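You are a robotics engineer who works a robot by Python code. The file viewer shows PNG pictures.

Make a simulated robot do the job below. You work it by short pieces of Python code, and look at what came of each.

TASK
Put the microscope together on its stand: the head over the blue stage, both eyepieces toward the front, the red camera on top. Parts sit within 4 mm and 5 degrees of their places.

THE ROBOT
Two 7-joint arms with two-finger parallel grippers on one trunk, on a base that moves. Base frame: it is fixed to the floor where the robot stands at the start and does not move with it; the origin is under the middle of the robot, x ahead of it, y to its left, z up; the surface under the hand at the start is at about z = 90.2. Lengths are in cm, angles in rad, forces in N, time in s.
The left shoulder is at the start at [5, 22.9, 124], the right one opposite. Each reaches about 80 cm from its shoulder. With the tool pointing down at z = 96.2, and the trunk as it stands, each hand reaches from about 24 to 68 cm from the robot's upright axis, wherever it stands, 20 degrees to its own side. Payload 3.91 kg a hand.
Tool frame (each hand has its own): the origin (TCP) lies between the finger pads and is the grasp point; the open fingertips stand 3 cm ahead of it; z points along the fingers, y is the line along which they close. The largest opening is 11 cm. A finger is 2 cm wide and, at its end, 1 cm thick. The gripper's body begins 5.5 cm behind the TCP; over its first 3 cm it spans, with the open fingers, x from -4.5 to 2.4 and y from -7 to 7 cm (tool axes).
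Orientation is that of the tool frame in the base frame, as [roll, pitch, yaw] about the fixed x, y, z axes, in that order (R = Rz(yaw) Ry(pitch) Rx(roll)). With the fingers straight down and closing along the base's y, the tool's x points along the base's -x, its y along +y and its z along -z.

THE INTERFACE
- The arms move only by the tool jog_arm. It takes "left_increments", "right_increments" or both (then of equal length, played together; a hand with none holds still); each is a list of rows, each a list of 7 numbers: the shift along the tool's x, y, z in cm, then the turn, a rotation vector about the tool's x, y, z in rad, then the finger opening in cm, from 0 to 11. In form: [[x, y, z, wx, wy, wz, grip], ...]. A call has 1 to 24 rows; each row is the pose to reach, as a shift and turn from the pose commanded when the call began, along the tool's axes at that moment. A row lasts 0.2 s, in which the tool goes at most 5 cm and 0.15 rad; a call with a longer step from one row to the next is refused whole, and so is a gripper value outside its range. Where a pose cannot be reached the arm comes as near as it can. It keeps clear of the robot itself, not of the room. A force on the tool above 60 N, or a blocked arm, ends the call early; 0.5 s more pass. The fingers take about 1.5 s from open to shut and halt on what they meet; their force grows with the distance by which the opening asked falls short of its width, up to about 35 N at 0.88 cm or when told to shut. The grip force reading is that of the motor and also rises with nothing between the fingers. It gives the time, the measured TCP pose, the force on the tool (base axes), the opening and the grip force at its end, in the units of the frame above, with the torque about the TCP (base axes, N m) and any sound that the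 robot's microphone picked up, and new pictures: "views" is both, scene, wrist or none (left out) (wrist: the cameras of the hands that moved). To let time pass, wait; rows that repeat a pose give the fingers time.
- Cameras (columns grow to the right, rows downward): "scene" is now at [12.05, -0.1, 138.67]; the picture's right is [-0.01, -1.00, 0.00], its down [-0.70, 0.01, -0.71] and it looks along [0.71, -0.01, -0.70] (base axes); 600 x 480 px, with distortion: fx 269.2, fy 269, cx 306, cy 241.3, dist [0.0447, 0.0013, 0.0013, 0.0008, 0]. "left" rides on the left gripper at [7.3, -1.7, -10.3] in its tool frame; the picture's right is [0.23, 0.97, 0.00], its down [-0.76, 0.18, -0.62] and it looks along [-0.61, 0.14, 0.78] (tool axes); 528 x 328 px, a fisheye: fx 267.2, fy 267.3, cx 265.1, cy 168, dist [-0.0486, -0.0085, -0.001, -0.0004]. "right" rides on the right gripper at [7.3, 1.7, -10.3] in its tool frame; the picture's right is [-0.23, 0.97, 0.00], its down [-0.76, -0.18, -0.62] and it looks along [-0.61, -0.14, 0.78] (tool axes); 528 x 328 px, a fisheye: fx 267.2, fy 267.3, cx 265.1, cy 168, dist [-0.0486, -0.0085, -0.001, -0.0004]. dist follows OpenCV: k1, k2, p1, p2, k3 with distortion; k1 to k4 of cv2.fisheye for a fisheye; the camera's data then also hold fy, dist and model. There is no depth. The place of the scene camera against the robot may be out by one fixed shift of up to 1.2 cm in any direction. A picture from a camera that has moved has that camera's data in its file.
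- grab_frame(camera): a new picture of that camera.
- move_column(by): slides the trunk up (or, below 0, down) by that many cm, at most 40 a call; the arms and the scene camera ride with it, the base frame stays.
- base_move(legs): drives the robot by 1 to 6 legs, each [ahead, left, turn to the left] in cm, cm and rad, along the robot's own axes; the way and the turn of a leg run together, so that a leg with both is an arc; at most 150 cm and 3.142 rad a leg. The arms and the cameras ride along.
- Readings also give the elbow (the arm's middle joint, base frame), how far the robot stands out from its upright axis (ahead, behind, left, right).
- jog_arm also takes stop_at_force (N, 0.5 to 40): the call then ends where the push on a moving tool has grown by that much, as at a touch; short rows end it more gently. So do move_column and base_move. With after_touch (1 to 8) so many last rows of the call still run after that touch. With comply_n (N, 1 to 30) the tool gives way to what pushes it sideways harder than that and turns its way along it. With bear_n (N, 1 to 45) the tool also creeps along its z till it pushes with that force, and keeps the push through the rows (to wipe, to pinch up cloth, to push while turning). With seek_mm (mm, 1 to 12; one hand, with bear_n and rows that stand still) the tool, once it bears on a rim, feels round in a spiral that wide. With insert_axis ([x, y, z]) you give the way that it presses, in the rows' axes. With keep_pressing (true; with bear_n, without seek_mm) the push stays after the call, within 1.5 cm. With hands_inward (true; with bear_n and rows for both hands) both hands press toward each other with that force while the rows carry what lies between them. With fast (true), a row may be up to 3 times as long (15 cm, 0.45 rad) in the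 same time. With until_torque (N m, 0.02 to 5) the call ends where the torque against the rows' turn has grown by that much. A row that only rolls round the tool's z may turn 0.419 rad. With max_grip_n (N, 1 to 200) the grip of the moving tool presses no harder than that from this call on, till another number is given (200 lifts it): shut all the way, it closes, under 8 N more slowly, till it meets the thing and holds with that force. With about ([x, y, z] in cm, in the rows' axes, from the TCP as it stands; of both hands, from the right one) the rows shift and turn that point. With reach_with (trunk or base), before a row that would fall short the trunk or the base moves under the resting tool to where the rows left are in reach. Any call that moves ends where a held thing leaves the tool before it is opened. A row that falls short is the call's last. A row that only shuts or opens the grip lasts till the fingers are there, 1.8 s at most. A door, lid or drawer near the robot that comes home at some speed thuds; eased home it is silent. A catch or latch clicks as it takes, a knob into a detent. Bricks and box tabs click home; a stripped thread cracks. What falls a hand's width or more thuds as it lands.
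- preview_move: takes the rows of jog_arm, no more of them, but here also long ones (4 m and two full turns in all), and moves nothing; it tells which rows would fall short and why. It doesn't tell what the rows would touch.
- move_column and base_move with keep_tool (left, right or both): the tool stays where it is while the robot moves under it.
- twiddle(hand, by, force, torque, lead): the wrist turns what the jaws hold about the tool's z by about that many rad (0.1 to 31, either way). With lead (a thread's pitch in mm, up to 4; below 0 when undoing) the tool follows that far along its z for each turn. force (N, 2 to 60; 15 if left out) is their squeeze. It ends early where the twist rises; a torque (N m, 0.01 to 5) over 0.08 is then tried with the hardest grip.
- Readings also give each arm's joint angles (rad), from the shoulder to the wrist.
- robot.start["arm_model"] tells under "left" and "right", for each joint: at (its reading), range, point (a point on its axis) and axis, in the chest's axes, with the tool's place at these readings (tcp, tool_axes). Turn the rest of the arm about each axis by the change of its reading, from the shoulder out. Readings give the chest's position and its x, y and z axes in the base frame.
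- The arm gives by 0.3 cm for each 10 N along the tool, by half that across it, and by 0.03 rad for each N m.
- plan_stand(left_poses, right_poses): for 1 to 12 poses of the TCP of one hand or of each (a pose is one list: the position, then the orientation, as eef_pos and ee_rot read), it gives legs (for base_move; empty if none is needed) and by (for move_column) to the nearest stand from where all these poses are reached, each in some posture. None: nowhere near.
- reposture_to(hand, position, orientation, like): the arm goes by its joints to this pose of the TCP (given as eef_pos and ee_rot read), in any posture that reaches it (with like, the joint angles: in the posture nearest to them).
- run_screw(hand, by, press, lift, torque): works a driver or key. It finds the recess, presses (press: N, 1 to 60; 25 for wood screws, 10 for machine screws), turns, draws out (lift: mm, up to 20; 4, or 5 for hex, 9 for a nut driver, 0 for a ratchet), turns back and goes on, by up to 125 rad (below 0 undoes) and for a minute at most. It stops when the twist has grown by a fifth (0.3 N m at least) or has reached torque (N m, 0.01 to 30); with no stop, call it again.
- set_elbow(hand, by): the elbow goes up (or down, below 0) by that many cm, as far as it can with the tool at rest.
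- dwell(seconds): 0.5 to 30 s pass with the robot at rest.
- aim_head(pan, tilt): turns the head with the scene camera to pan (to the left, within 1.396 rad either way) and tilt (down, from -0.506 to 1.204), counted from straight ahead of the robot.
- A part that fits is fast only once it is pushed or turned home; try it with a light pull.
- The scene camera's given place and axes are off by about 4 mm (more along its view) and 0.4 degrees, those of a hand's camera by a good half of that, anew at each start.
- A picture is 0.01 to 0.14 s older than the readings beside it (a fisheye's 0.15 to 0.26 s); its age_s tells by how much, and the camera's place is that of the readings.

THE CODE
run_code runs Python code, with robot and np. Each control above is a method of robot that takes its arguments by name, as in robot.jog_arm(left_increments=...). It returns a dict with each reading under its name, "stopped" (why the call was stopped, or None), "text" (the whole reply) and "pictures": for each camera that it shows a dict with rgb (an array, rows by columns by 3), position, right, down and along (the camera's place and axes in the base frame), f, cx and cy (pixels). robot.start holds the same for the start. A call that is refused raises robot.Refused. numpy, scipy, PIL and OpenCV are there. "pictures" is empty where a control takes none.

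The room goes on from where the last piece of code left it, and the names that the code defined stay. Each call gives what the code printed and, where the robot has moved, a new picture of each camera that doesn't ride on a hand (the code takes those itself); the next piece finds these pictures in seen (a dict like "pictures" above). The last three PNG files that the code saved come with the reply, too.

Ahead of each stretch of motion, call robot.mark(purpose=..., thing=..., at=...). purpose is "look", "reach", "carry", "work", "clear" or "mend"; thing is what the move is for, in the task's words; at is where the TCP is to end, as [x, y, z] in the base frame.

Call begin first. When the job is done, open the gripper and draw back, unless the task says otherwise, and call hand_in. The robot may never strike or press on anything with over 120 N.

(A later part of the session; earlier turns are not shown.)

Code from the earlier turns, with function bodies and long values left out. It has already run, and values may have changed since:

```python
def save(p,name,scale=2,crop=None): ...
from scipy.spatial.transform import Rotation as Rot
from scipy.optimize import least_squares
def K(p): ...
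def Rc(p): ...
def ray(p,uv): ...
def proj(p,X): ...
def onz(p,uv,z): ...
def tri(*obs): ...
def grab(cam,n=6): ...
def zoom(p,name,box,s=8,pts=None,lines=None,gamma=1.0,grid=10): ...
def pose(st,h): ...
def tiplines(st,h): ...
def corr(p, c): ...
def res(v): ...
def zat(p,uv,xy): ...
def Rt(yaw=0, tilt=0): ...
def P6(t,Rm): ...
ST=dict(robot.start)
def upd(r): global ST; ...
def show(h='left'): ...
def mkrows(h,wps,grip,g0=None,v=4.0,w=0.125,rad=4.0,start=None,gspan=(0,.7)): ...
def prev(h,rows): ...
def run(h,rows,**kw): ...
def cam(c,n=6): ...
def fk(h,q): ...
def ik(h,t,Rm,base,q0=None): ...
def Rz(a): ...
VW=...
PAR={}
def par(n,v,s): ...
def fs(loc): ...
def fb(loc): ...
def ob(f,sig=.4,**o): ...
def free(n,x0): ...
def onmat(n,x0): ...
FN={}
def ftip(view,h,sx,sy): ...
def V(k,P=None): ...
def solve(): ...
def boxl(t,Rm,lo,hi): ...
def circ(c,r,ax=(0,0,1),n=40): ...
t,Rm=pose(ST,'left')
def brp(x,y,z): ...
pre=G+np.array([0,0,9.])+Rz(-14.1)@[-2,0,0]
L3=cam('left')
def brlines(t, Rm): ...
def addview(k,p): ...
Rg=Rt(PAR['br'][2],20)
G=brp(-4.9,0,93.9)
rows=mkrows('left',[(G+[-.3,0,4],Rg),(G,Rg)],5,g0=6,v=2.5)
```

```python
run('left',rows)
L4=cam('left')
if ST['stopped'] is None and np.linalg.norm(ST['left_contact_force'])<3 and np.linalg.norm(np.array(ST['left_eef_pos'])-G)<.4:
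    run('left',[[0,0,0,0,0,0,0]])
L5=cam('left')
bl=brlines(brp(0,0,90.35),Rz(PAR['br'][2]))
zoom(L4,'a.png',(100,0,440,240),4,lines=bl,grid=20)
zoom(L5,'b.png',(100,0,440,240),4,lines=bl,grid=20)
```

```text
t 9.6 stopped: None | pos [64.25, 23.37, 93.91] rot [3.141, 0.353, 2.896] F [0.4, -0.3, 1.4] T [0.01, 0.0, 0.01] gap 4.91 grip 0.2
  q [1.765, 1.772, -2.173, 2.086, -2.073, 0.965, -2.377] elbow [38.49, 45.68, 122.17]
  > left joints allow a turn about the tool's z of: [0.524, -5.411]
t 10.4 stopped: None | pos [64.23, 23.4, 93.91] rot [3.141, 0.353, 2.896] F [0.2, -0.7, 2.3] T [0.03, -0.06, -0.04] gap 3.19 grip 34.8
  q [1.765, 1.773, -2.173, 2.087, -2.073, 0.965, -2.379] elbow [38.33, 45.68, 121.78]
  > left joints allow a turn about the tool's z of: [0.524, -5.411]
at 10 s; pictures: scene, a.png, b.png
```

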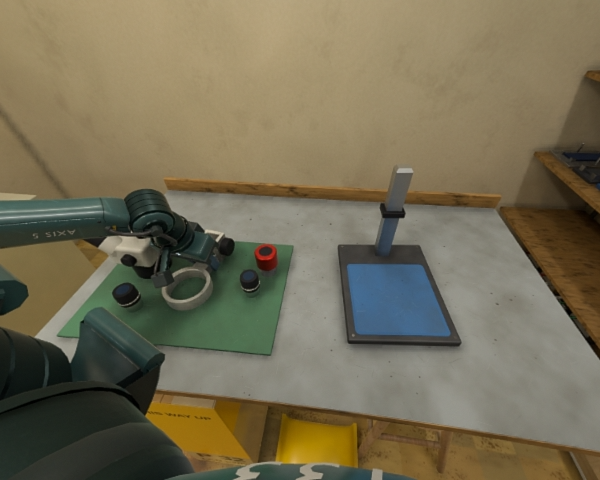

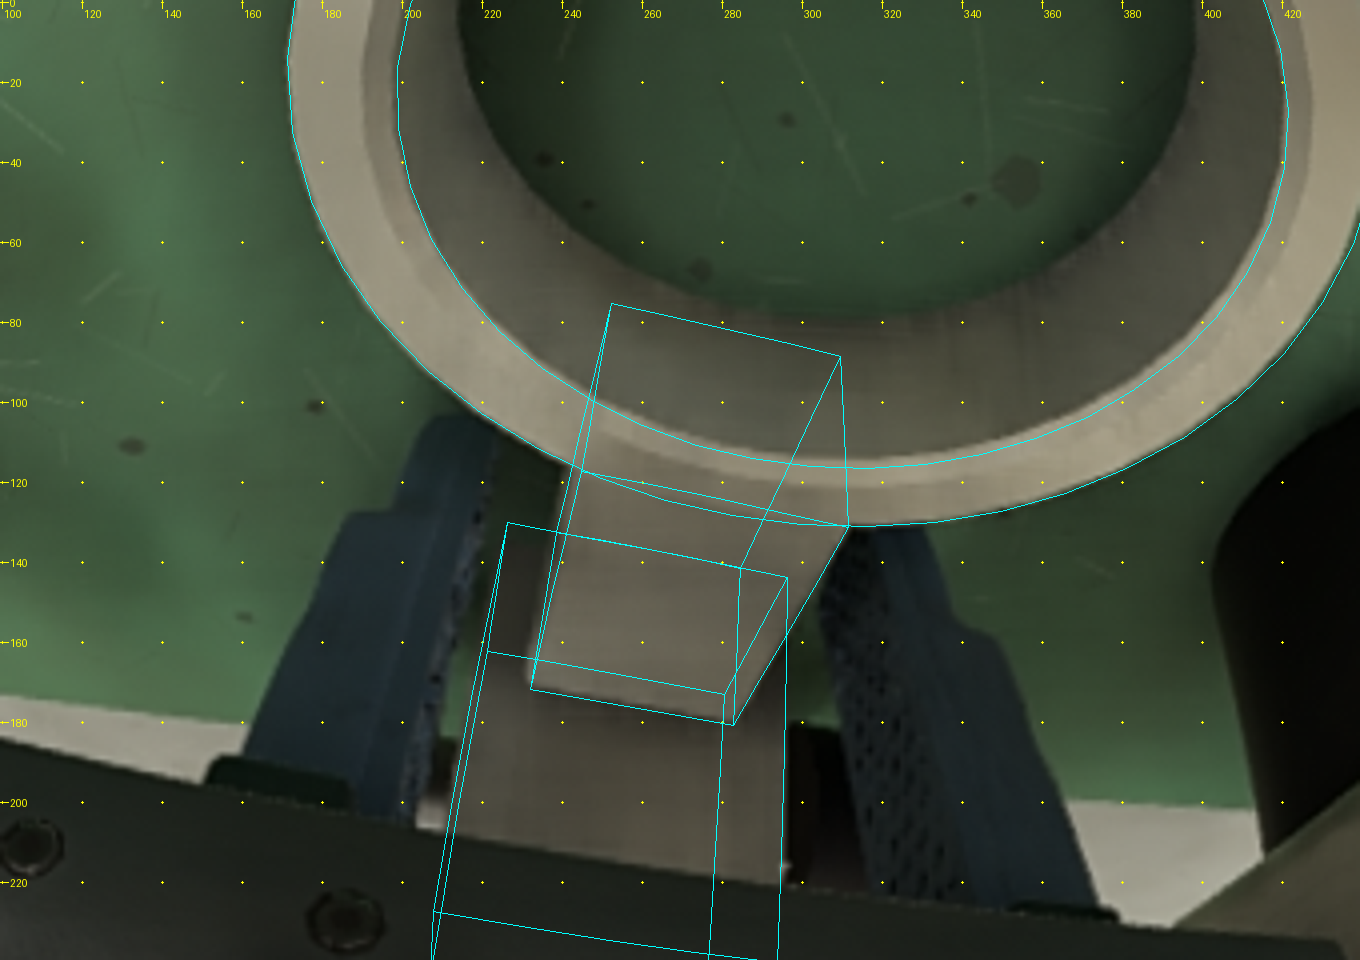

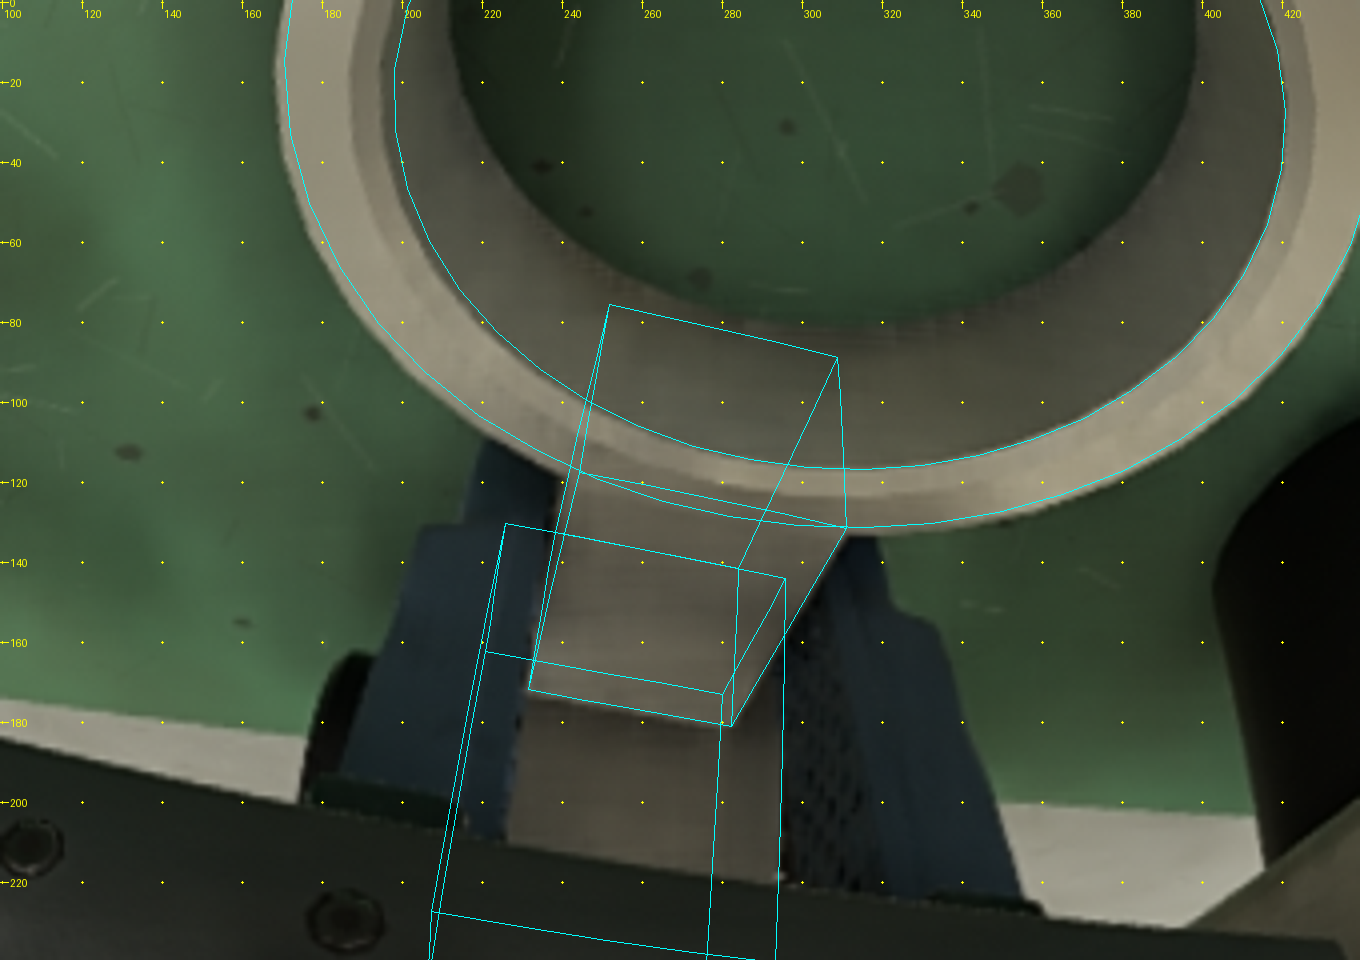

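```python
t,Rm=pose(ST,'left')
HB=(Rm.T@(brp(0,0,90.35)-t), Rm.T@Rz(PAR['br'][2]))
def tcp_for(H,p,Ro): Rm=Ro@H[1].T; return np.array(p)-Rm@H[0],Rm
def held(H,s=None):
    t,Rm=pose(s or ST,'left'); return t+Rm@H[0],Rm@H[1]
COL=PAR['stand'][:2].copy(); CY=PAR['stand'][2]
T1,Rq=tcp_for(HB,np.r_[COL,115.8],Rz(CY)); print(T1)
rows=mkrows('left',[(t+[0,-1,14],Rm),([T1[0],-5,T1[2]+1.5],Rq),(T1,Rq)],0,rad=7,v=3.6); prev('left',rows)
robot.mark(purpose='carry',thing='head holder of the stand',at=[float(x) for x in T1-[0,0,10.8]])
run('left',rows)
L6=cam('left');S6=cam('scene')
def collines(): return boxl(np.r_[COL,0],Rz(CY),(-1.02,-1.51,105),(1.02,1.51,113.6))+boxl(np.r_[COL,0],Rz(CY),(-20.89,-8.58,91.93),(-3.73,8.58,91.93))+boxl(np.r_[COL,0],Rz(CY),(-1.02,-1.51,91.9),(1.02,1.51,91.9))
bl=brlines(*held(HB))
zoom(L6,'a.png',(100,0,440,240),4,lines=bl+collines(),grid=20)
zoom(S6,'b.png',(340,70,500,240),7,lines=bl+collines(),gamma=.8)
```

```text
[ 64.526 -17.565 119.36 ]
18 rows: every row is in reach
t 15.0 stopped: stopped in row 18 (left hand): the held thing left the tool; the commanded pose is now the measured one | pos [64.18, -17.98, 119.35] rot [3.141, 0.338, -3.128] F [-2.0, 1.2, -1.4] T [-0.04, 0.01, 0.03] gap 0.0 grip 25.0
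  q [1.93, 0.396, -1.67, 1.447, -1.587, 1.653, -1.585] elbow [55.93, 12.01, 134.39]
  > left joints allow a turn about the tool's z of: [1.396, -4.538]
  > stopped in row 18 (left hand): the held thing left the tool; the commanded pose is now the measured one
at 15 s; pictures: scene, a.png, b.png
```

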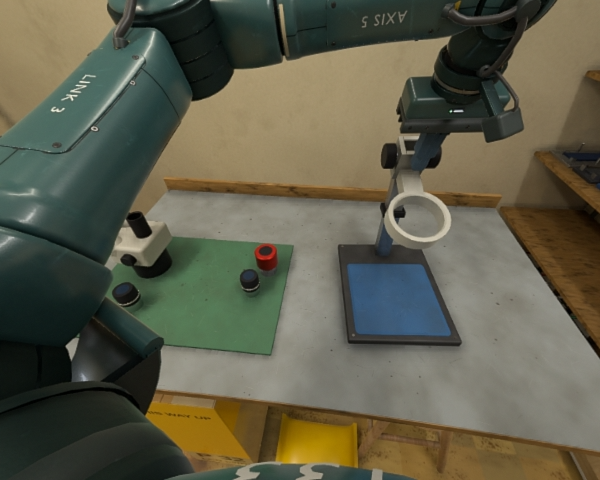

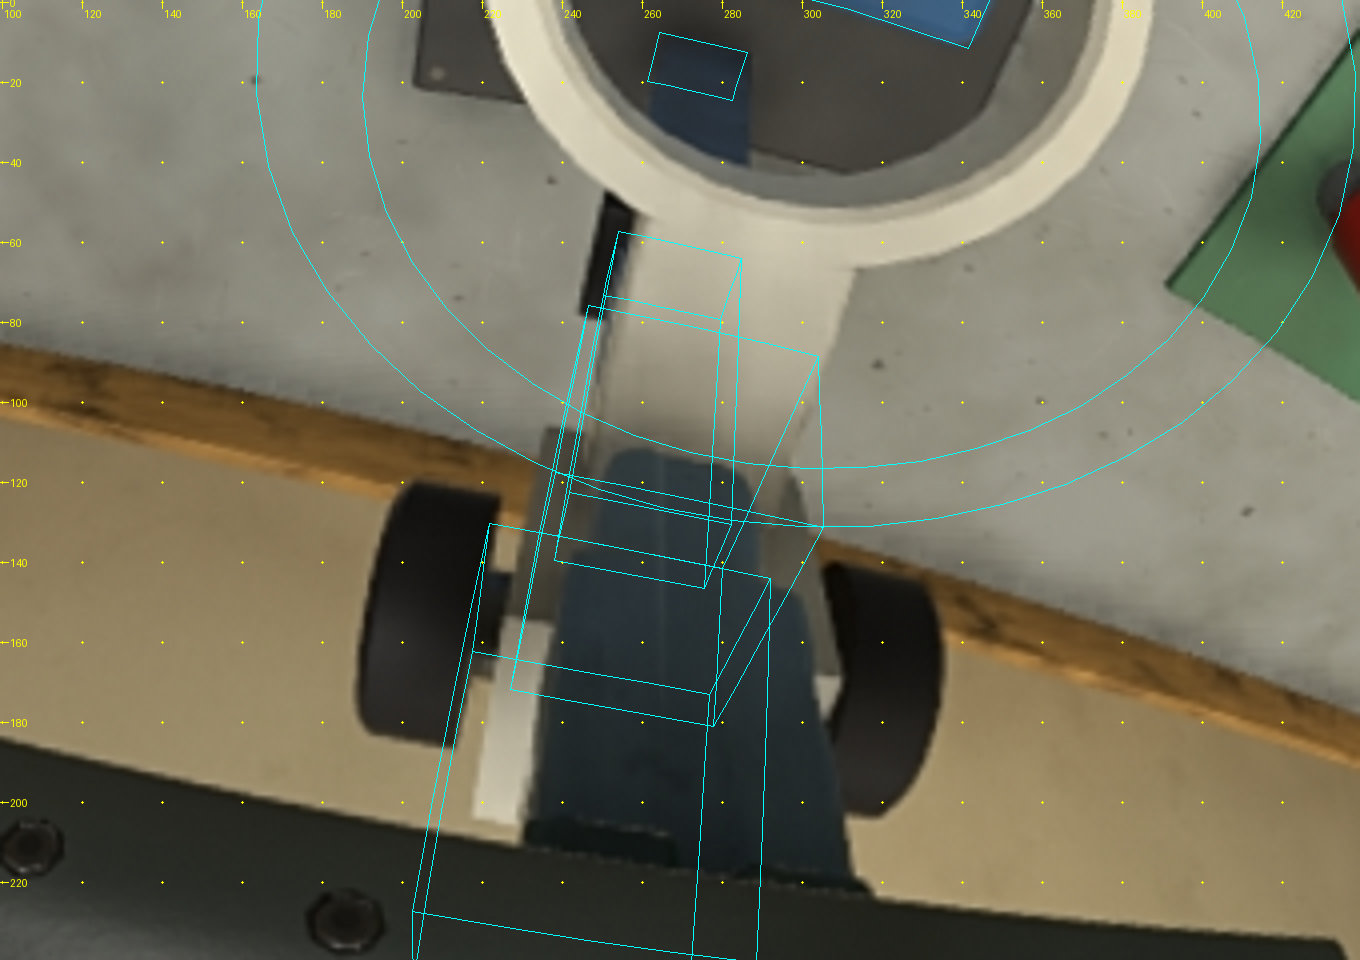

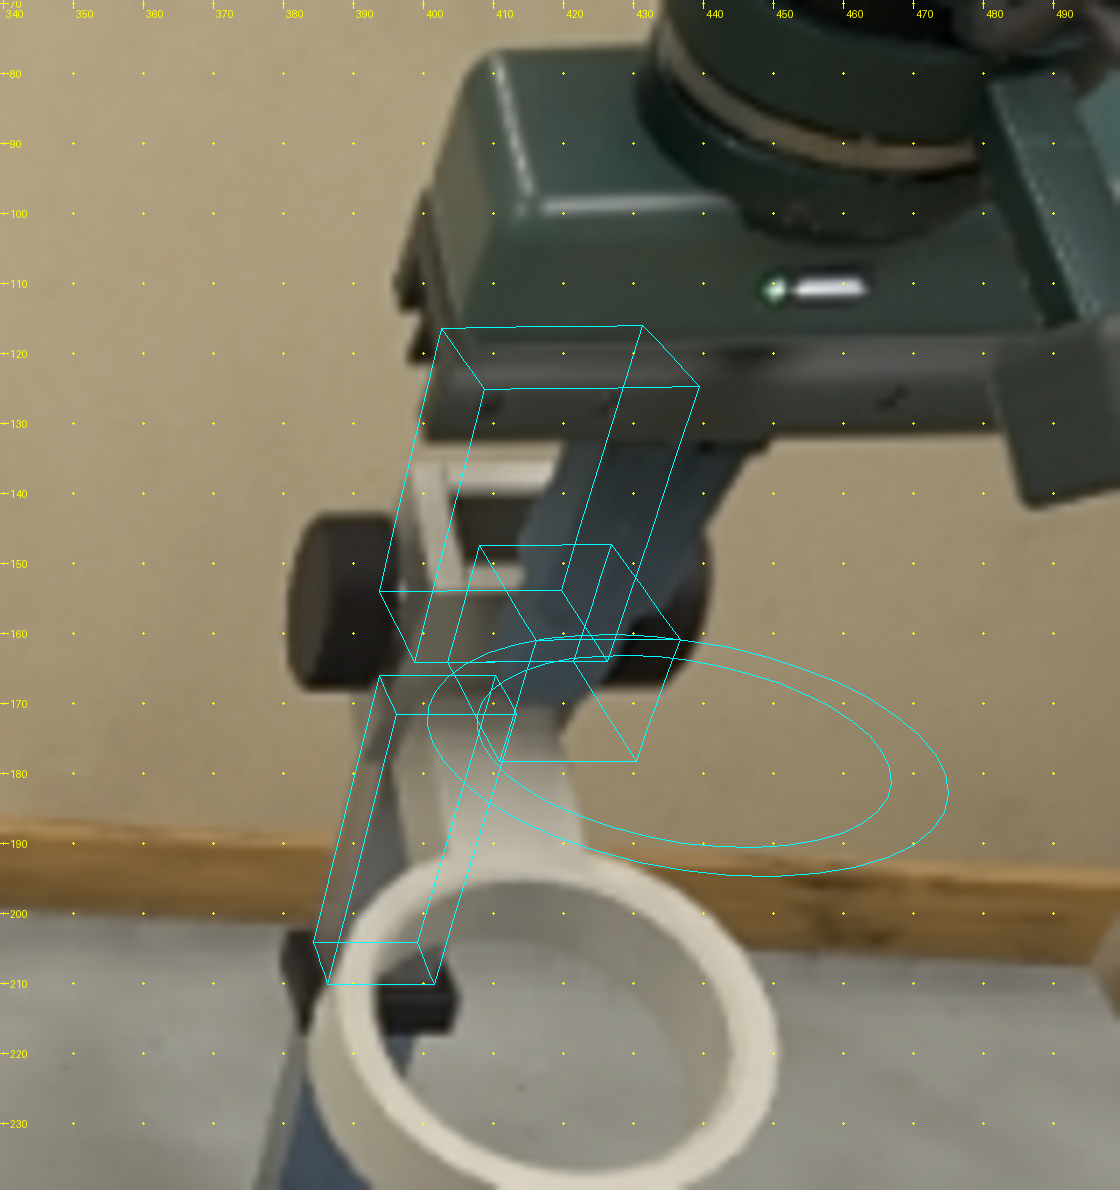

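```python
def fitpose(obs,t0,R0_):
    def f(x):
        Rm=Rot.from_rotvec(x[3:]).as_matrix()@R0_
        return np.concatenate([proj(p,x[:3]+Rm@np.array(l))-uv for p,l,uv in obs])
    s=least_squares(f,np.r_[t0,0,0,0]); Rm=Rot.from_rotvec(s.x[3:]).as_matrix()@R0_
    print('pos',s.x[:3],'rpy',Rot.from_matrix(Rm).as_euler('xyz',degrees=True),'res',np.round(s.fun,1)); return s.x[:3],Rm
a,b,H=1.96,2.33,6.4
ob6=[(S6,(a,b,H),(398.5,135.7)),(S6,(-a,b,H),(401.7,154)),(S6,(-a,b,0),(392,178.5)),(S6,(-6.65,1.6,2.85),(404,193)),(S6,(-6.65,-1.6,2.85),(423,192)),
(L6,(-a,-b,H),(225,153.7)),(L6,(a,-b,H),(217.7,204)),(L6,(-a,b,H),(309,168.5)),(L6,(-a,-b,0),(235,106)),(L6,(-6.65,-1.6,2.85),(258,52.5)),(L6,(-6.65,1.6,2.85),(313.5,66.5))]
tb,Rb=fitpose(ob6,np.r_[COL,114],np.eye(3))
t,Rm=pose(ST,'left')
for n,l in dict(topfront=(-a,0,H),armroot=(-a,0,2.85),armend=(-6.65,0,2.85),armrootbot=(-a,0,0),armendbot=(-6.65,0,0),holefront=(-1.1,0,0),holeback=(1.1,0,0)).items(): print(n,tb+Rb@l,'tool',Rm.T@(tb+Rb@l-t))
bl=brlines(tb,Rb)
zoom(L6,'a.png',(100,0,440,240),4,lines=bl,grid=20,gamma=.7)
zoom(S6,'b.png',(360,120,470,260),8,lines=bl+collines(),gamma=.8)
zoom(S6,'c.png',(360,120,470,260),8,gamma=.7,grid=0)
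print(ST['text'])
```

```text
pos [ 69.583 -17.394 113.232] rpy [ -0.404 -21.195   1.041] res [-0.1 -0.8 -0.1 -0.7 -1.4  0.4 -0.7 -2.   0.3 -1.2  0.1 -1.  -0.7  1.   1.  -0.7  0.2 -1.7  0.4  1.1 -1.4 -0.3]
topfront [ 65.442 -17.424 118.49 ] tool [-0.912  0.538  1.232]
armroot [ 66.725 -17.426 115.181] tool [-1.026  0.517  4.78 ]
armend [ 62.353 -17.505 113.485] tool [3.662 0.497 4.93 ]
armrootbot [ 67.756 -17.427 112.524] tool [-1.117  0.5    7.629]
armendbot [ 63.384 -17.506 110.828] tool [3.571 0.48  7.778]
holefront [ 68.558 -17.413 112.834] tool [-1.976  0.503  7.601]
holeback [ 70.608 -17.375 113.63 ] tool [-4.175  0.513  7.531]
time: 15.0
left_eef_pos: [64.18, -17.98, 119.35]
left_ee_rot: [3.141, 0.338, -3.128]
left_contact_force: [-2.0, 1.2, -1.4]
left_ft_torque: [-0.04, 0.01, 0.03]
left_finger_gap: 0.0
left_grasp_force: 25.0
left_joint angles: [1.93, 0.396, -1.67, 1.447, -1.587, 1.653, -1.585]
left_elbow: [55.93, 12.01, 134.39]
right_eef_pos: [18.67, -39.37, 118.02]
right_ee_rot: [-3.139, -0.172, 2.62]
right_contact_force: [0.4, -0.1, 1.3]
right_ft_torque: [0.03, 0.01, -0.04]
right_finger_gap: 11.01
right_grasp_force: 0.2
right_joint angles: [1.742, 1.367, -1.234, 2.314, -1.028, 1.998, -2.063]
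right_elbow: [-4.32, -52.74, 125.84]
left joints allow a turn about the tool's z of: [1.396, -4.538]
trunk travel left (down, up): [-46.0, 4.3]
robot x, y, heading: [11.63, -0.62, -0.528]
stands out: [57.8, 29.5, 39.4, 59.3]
chest position: [11.17, -0.44, 123.97]
chest axes: [[0.866, -0.5, 0.0002], [0.5, 0.866, 0.0001], [-0.0002, 0.0, 1.0]]
head pan, tilt: [0.552, 0.75]
stopped in row 18 (left hand): the held thing left the tool; the commanded pose is now the measured one
at 15 s; pictures: a.png, b.png, c.png
```

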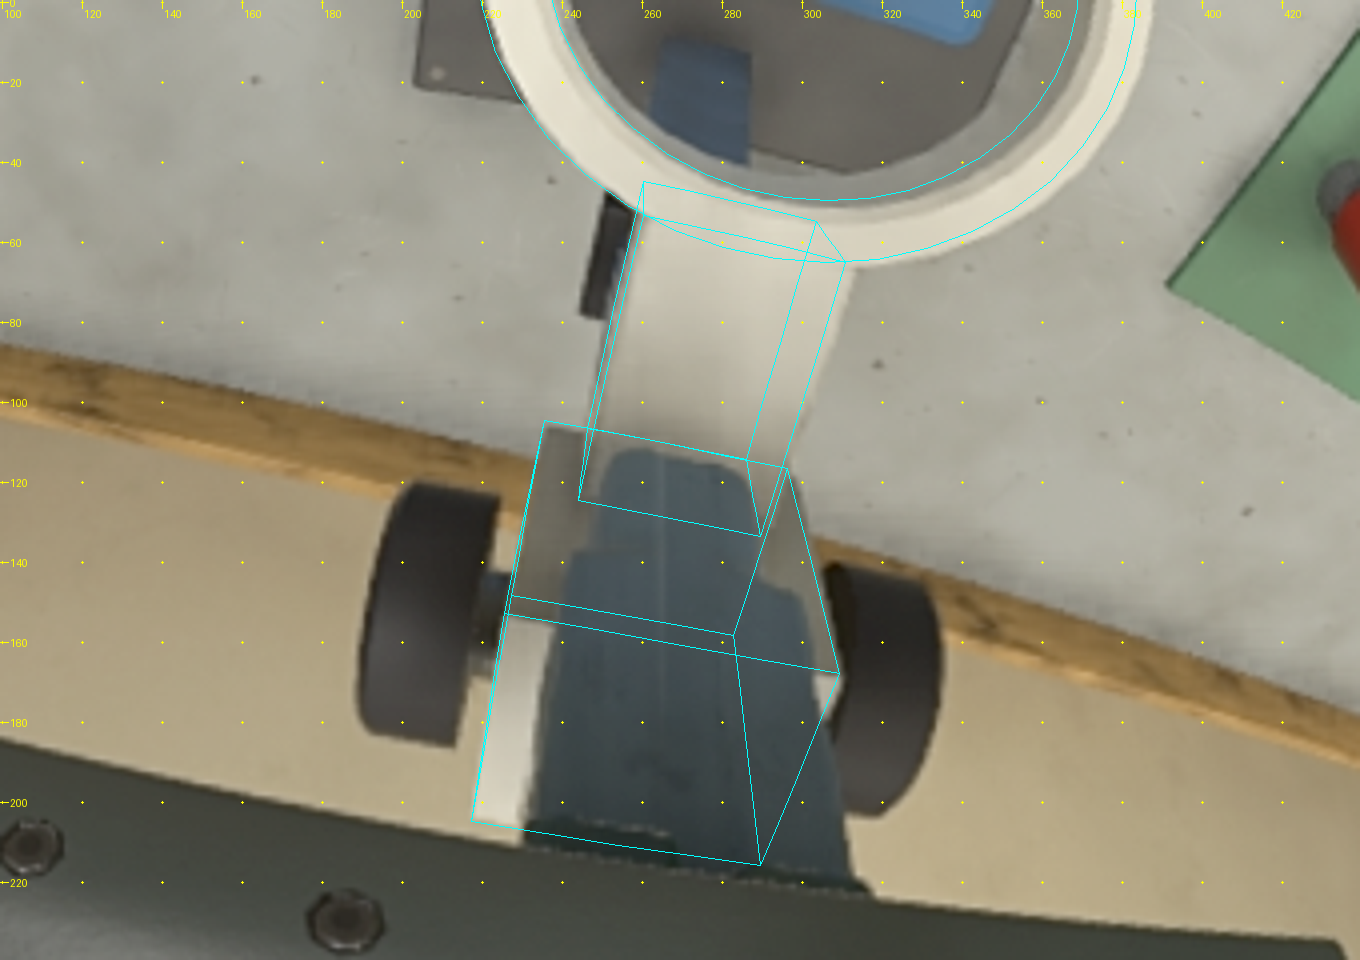

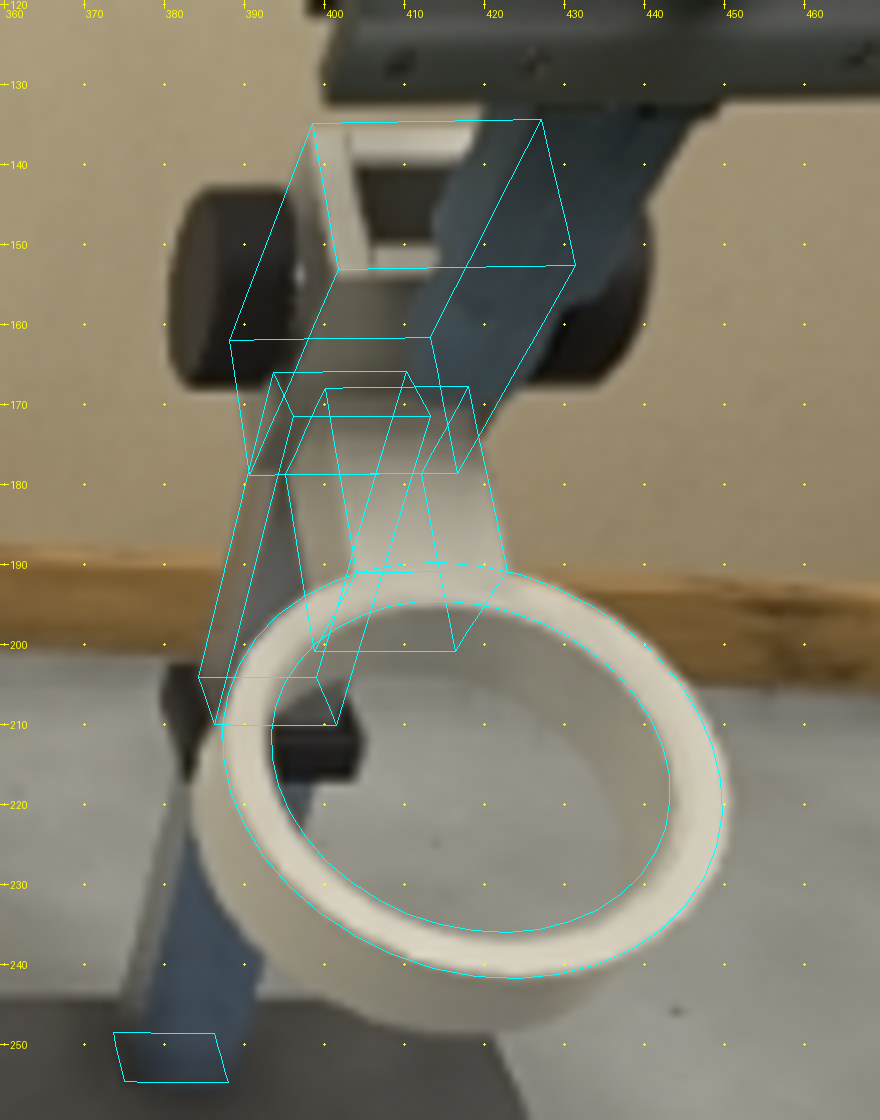

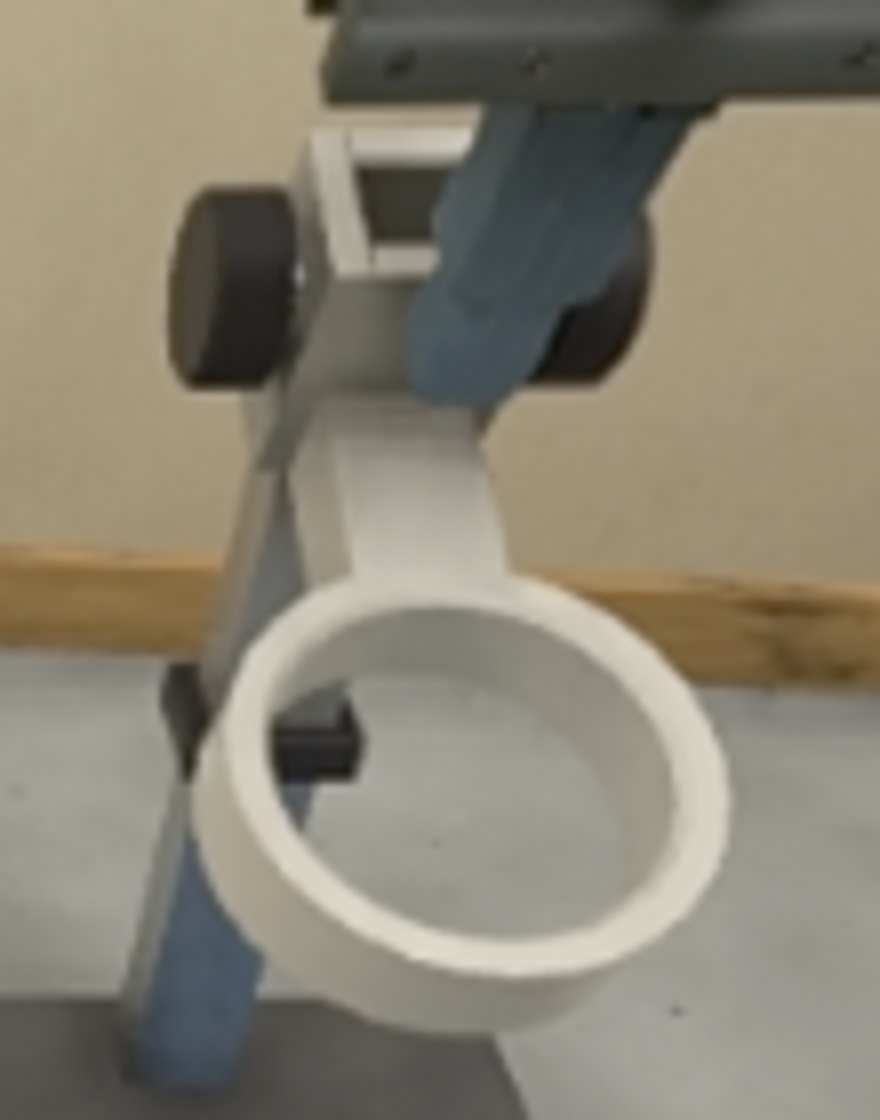

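```python
t,Rm=pose(ST,'left'); d=np.array([1.0,0.02,-0.35])
robot.mark(purpose='mend',thing='head holder of the stand',at=[float(x) for x in t+d])
rows=[[float(x) for x in Rm.T@d*k/4]+[0,0,0,0] for k in range(1,5)]
run('left',rows,stop_at_force=6)
L7=cam('left');S7=cam('scene')
zoom(L7,'a.png',(100,0,440,240),4,grid=20,gamma=.7)
zoom(S7,'b.png',(360,120,470,260),8,gamma=.7)
```

```text
t 16.2 stopped: None | pos [65.02, -17.83, 119.01] rot [3.141, 0.338, -3.128] F [-2.4, -1.0, 0.2] T [0.01, 0.13, 0.05] gap 0.0 grip 24.9
  q [1.92, 0.396, -1.676, 1.417, -1.597, 1.642, -1.614] elbow [56.24, 11.75, 134.05]
  > left joints allow a turn about the tool's z of: [1.396, -4.538]
at 16 s; pictures: scene, a.png, b.png
```

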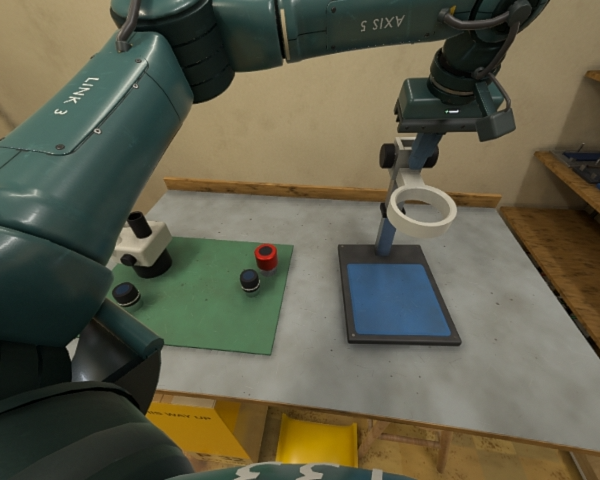

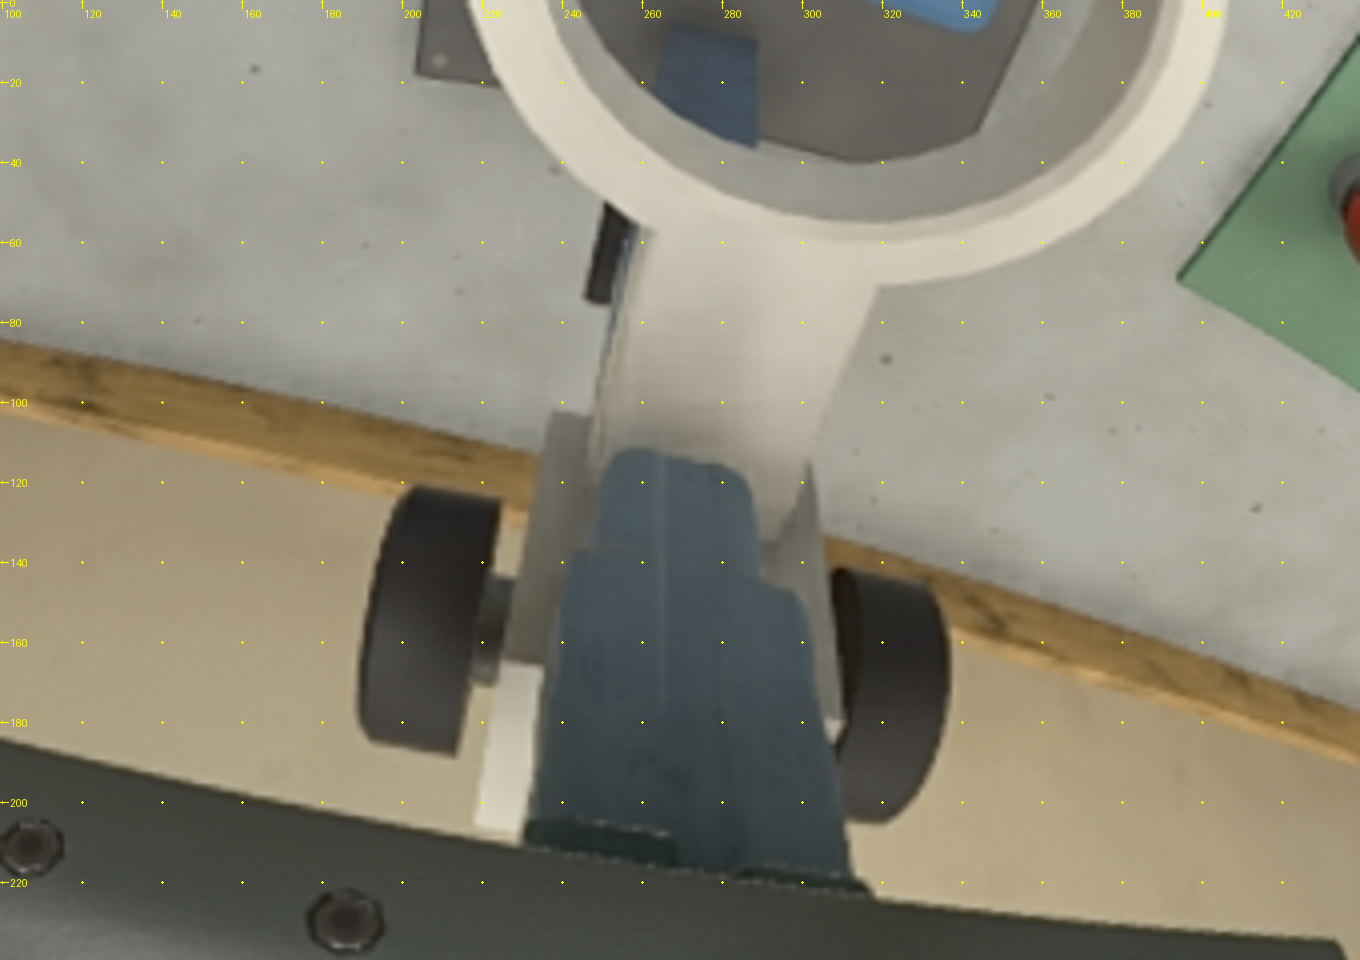

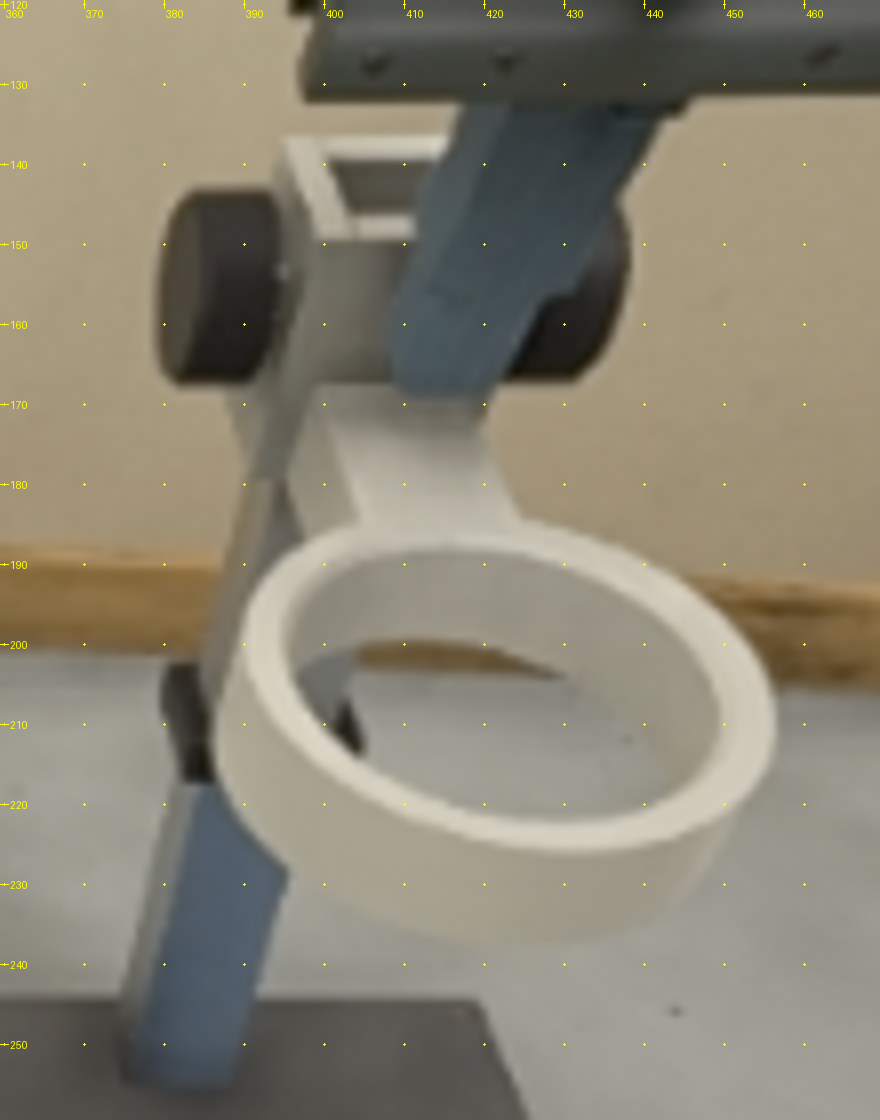

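```python
LOC=[(a,b,H),(-a,b,H),(-a,b,0),(-6.65,1.6,2.85),(-6.65,-1.6,2.85),(-a,-b,H),(a,-b,H),(-a,b,H),(-a,-b,0),(-6.65,-1.6,2.85),(-6.65,1.6,2.85)]
uv7=[(394.5,136.5),(399,149.2),(391.3,179.3),(404.7,185),(424.5,184.5),(225,164),(217.7,205.5),(311,179.5),(237.7,102),(262.5,56.5),(319,70.5)]
tb,Rb=fitpose([(S7 if i<5 else L7,LOC[i],uv7[i]) for i in range(11)],tb,Rb)
t,Rm=pose(ST,'left')
for n,l in dict(topfront=(-a,0,H),armroot=(-a,0,2.85),holefront=(-1.1,0,0),holeback=(1.1,0,0)).items(): print(n,tb+Rb@l,'tool',Rm.T@(tb+Rb@l-t))
print('hole', (onz(V('L3'),[(237.3,127.5),(275.5,135),(269.5,150.7),(233.3,143.5)],96.6)-brp(0,0,0))@Rz(PAR['br'][2]))
```

```text
pos [ 69.889 -17.354 112.838] rpy [ -0.65  -11.696   0.678] res [ 1.  -2.6  0.5 -0.7 -1.4 -0.6 -1.4  0.3 -1.1  0.6  0.6  0.1  0.7  1.2 -0.3 -0.7 -0.2 -2.8 -1.3  0.3 -0.1  0.4]
topfront [ 66.671 -17.32  118.707] tool [-1.464  0.488  0.836]
armroot [ 67.391 -17.351 115.231] tool [-0.99   0.444  4.354]
holefront [ 68.812 -17.367 112.615] tool [-1.462  0.407  7.293]
holeback [ 70.966 -17.341 113.061] tool [-3.642  0.403  7.586]
hole [[-1.052 -1.547 96.6  ]
 [-1.057  1.528 96.6  ]
 [ 1.166  1.563 96.6  ]
 [ 1.124 -1.598 96.6  ]]
at 16 s; pictures: none, as the robot has not moved
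```

```python
t,Rm=pose(ST,'left'); d=np.array([0.5,0.0,-0.9])
robot.mark(purpose='mend',thing='head holder of the stand',at=[float(x) for x in t+d])
rows=[[float(x) for x in Rm.T@d*k/3]+[0,0,0,0] for k in range(1,4)]
run('left',rows,stop_at_force=6)
L8=cam('left');S8=cam('scene')
zoom(L8,'a.png',(100,0,440,240),4,grid=20,gamma=.7)
zoom(S8,'b.png',(360,120,470,260),8,gamma=.7)
```

```text
t 17.4 stopped: None | pos [65.72, -17.83, 118.1] rot [-3.141, 0.342, -3.127] F [-0.4, -0.1, -0.5] T [-0.02, 0.0, 0.01] gap 0.0 grip 24.6
  q [1.906, 0.401, -1.686, 1.414, -1.613, 1.625, -1.618] elbow [56.03, 12.05, 133.33]
  > left joints allow a turn about the tool's z of: [1.222, -4.538]
at 17 s; pictures: scene, a.png, b.png
```

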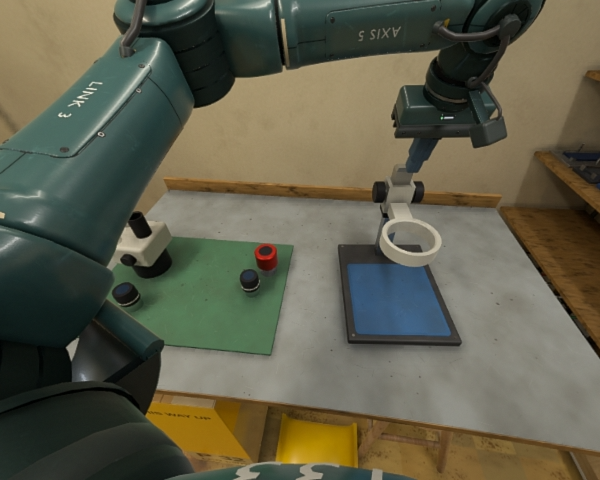

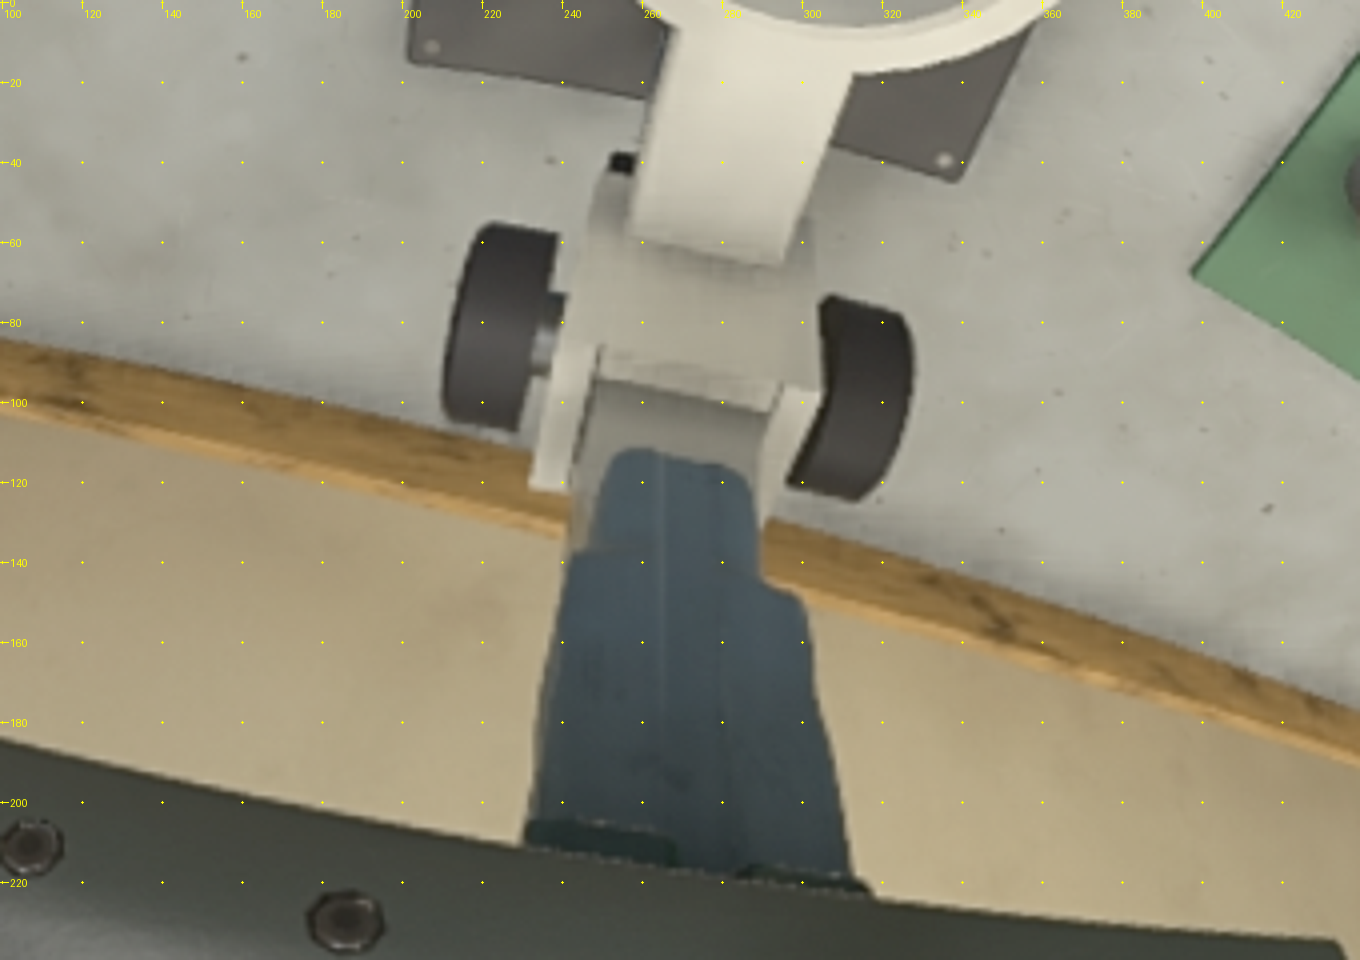

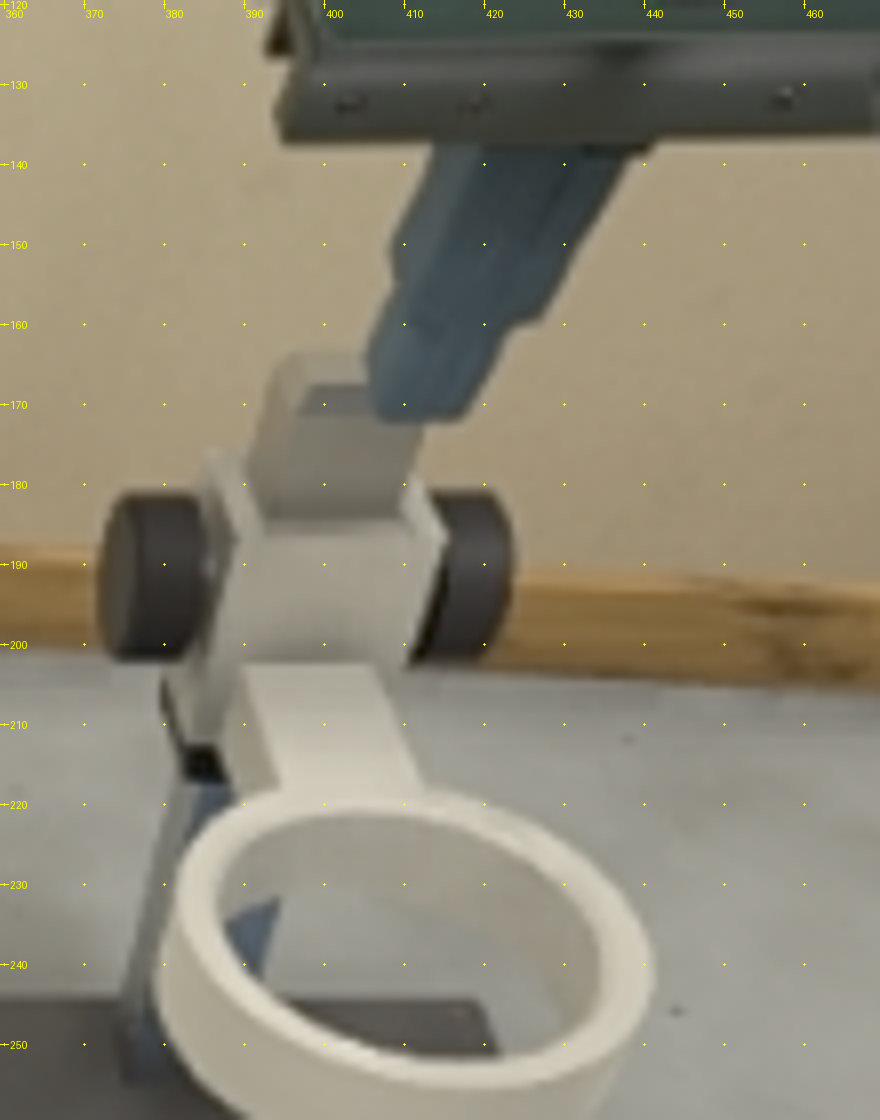

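```python
from scipy.ndimage import map_coordinates, gaussian_filter
uv8=[(385,176),(388.7,186.5),(383.2,212.5),(394.3,218.7),(412.5,218),(238.3,83.3),(231.5,121.3),(304.5,97.5),(250.5,41.7),(268.7,6),(312.5,17.7)]
tb,Rb=fitpose([(S8 if i<5 else L8,LOC[i],uv8[i]) for i in range(11)],np.r_[COL,105],np.eye(3))
print('ring',tb+Rb@[-11.17,0,2.85])
print('dots',proj(L8,FN['dotFL'](PAR)),proj(L8,FN['dotFR'](PAR)),'seen (335.6,39.6),(207.4,11.3); mat',proj(L8,FN['matFR'](PAR)),'seen (397,67.3)')
def edges(p,X,Tn,rng=3,sign=0,thr=4):
    # X: 3D points, Tn: tangents. returns found uv, normals, ok
    uv=proj(p,X); tg=proj(p,X+.02*Tn)-uv; tg/=np.linalg.norm(tg,axis=1)[:,None]+1e-12; nr=np.c_[tg[:,1],-tg[:,0]]
    if 'sm' not in p: p['sm']=gaussian_filter(p['rgb'].astype(float),(.5,.5,0))
    s=np.arange(-rng-.5,rng+.51,.125); Q=uv[:,None]+s[None,:,None]*nr[:,None]
    I=np.stack([map_coordinates(p['sm'][...,c],[Q[...,1],Q[...,0]],order=3,mode='nearest') for c in range(3)],-1)
    D=I[:,8:]-I[:,:-8]; g=np.linalg.norm(D,axis=-1)/1.73 if sign==0 else sign*D.mean(-1); sm=s[4:-4]
    k=g.argmax(1); h,w=p['rgb'].shape[:2]
    ok=(g.max(1)>thr)&(k>0)&(k<len(sm)-1)&(uv[:,0]>2)&(uv[:,0]<w-3)&(uv[:,1]>2)&(uv[:,1]<h-3)
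    return uv+sm[k][:,None]*nr,nr,ok
def efit(model,x0,sig,rngs=(3,2,1.5),thr=4,verbose=True):
    # model(x)-> list of (picture, polyline 3D)
    x=np.array(x0,float); x0=x.copy(); sig=np.ones(len(x))*sig
    for rng in rngs:
        E=[edges(p,X,np.gradient(X,axis=0)/(np.linalg.norm(np.gradient(X,axis=0),axis=1)[:,None]+1e-9),rng,0,thr) for p,X in model(x)]
        def f(y): return np.concatenate([(((proj(p,X)-e[0])*e[1]).sum(1))[e[2]] for (p,X),e in zip(model(y),E)])
        def f2(y):
            r=f(y); return np.r_[np.sign(r)*np.sqrt(np.log1p((r/.5)**2)),(y-x0)/sig]
        x=least_squares(f2,x,x_scale=sig).x
    r=f(x)
    if verbose: print('fit',x,'n',len(r),'median res',np.median(abs(r)).round(2))
    return x
def arc(c,r,a0,a1,n=25,Rm=np.eye(3)):
    th=np.radians(np.linspace(a0,a1,n)); return np.array(c)+np.c_[r*np.cos(th),r*np.sin(th),0*th]@Rm.T
# ring dims on the mat, all views
vs=[V(k) for k in('S0','L0','S2','L2','L3')]+[L4]
def m(x): return [(p,arc(x[:3],x[3],15,315,60)) for p in vs]
xr=efit(m,np.r_[brp(-11.17,0,93.2),4.75],[.5,.5,.3,.2]); print('ring local',(xr[:3]-brp(0,0,90.35))@Rz(PAR['br'][2]))
def m(x): return [(p,arc(x[:3],xr[3],25,335,80,Rb)) for p in (S8,L8)]
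RING=efit(m,tb+Rb@[-11.17,0,2.85],[.5,.5,.2])
zoom(S8,'a.png',(360,150,470,280),8,gamma=.8,lines=brlines(tb,Rb)[:-2]+[circ(RING,xr[3],Rb[:,2])])
```

```text
pos [ 69.686 -17.28  104.853] rpy [ 0.578 -2.603  1.119] res [ 0.  -1.5  0.4 -0.2 -1.5  0.6 -0.4 -0.9 -0.6 -0.   0.5 -0.5  0.   0.3  0.2 -0.2 -0.6 -1.  -0.7  0.4 -0.1 -0. ]
ring [ 58.401 -17.529 107.193]
dots [335.086  38.129] [206.296   9.528] seen (335.6,39.6),(207.4,11.3); mat [396.368  67.659] seen (397,67.3)
fit [58.221 24.947 93.208  4.712] n 268 median res 0.25
ring local [-11.116   0.012   2.858]
fit [ 58.274 -17.557 107.613] n 91 median res 0.27
at 17 s; pictures: a.png
```

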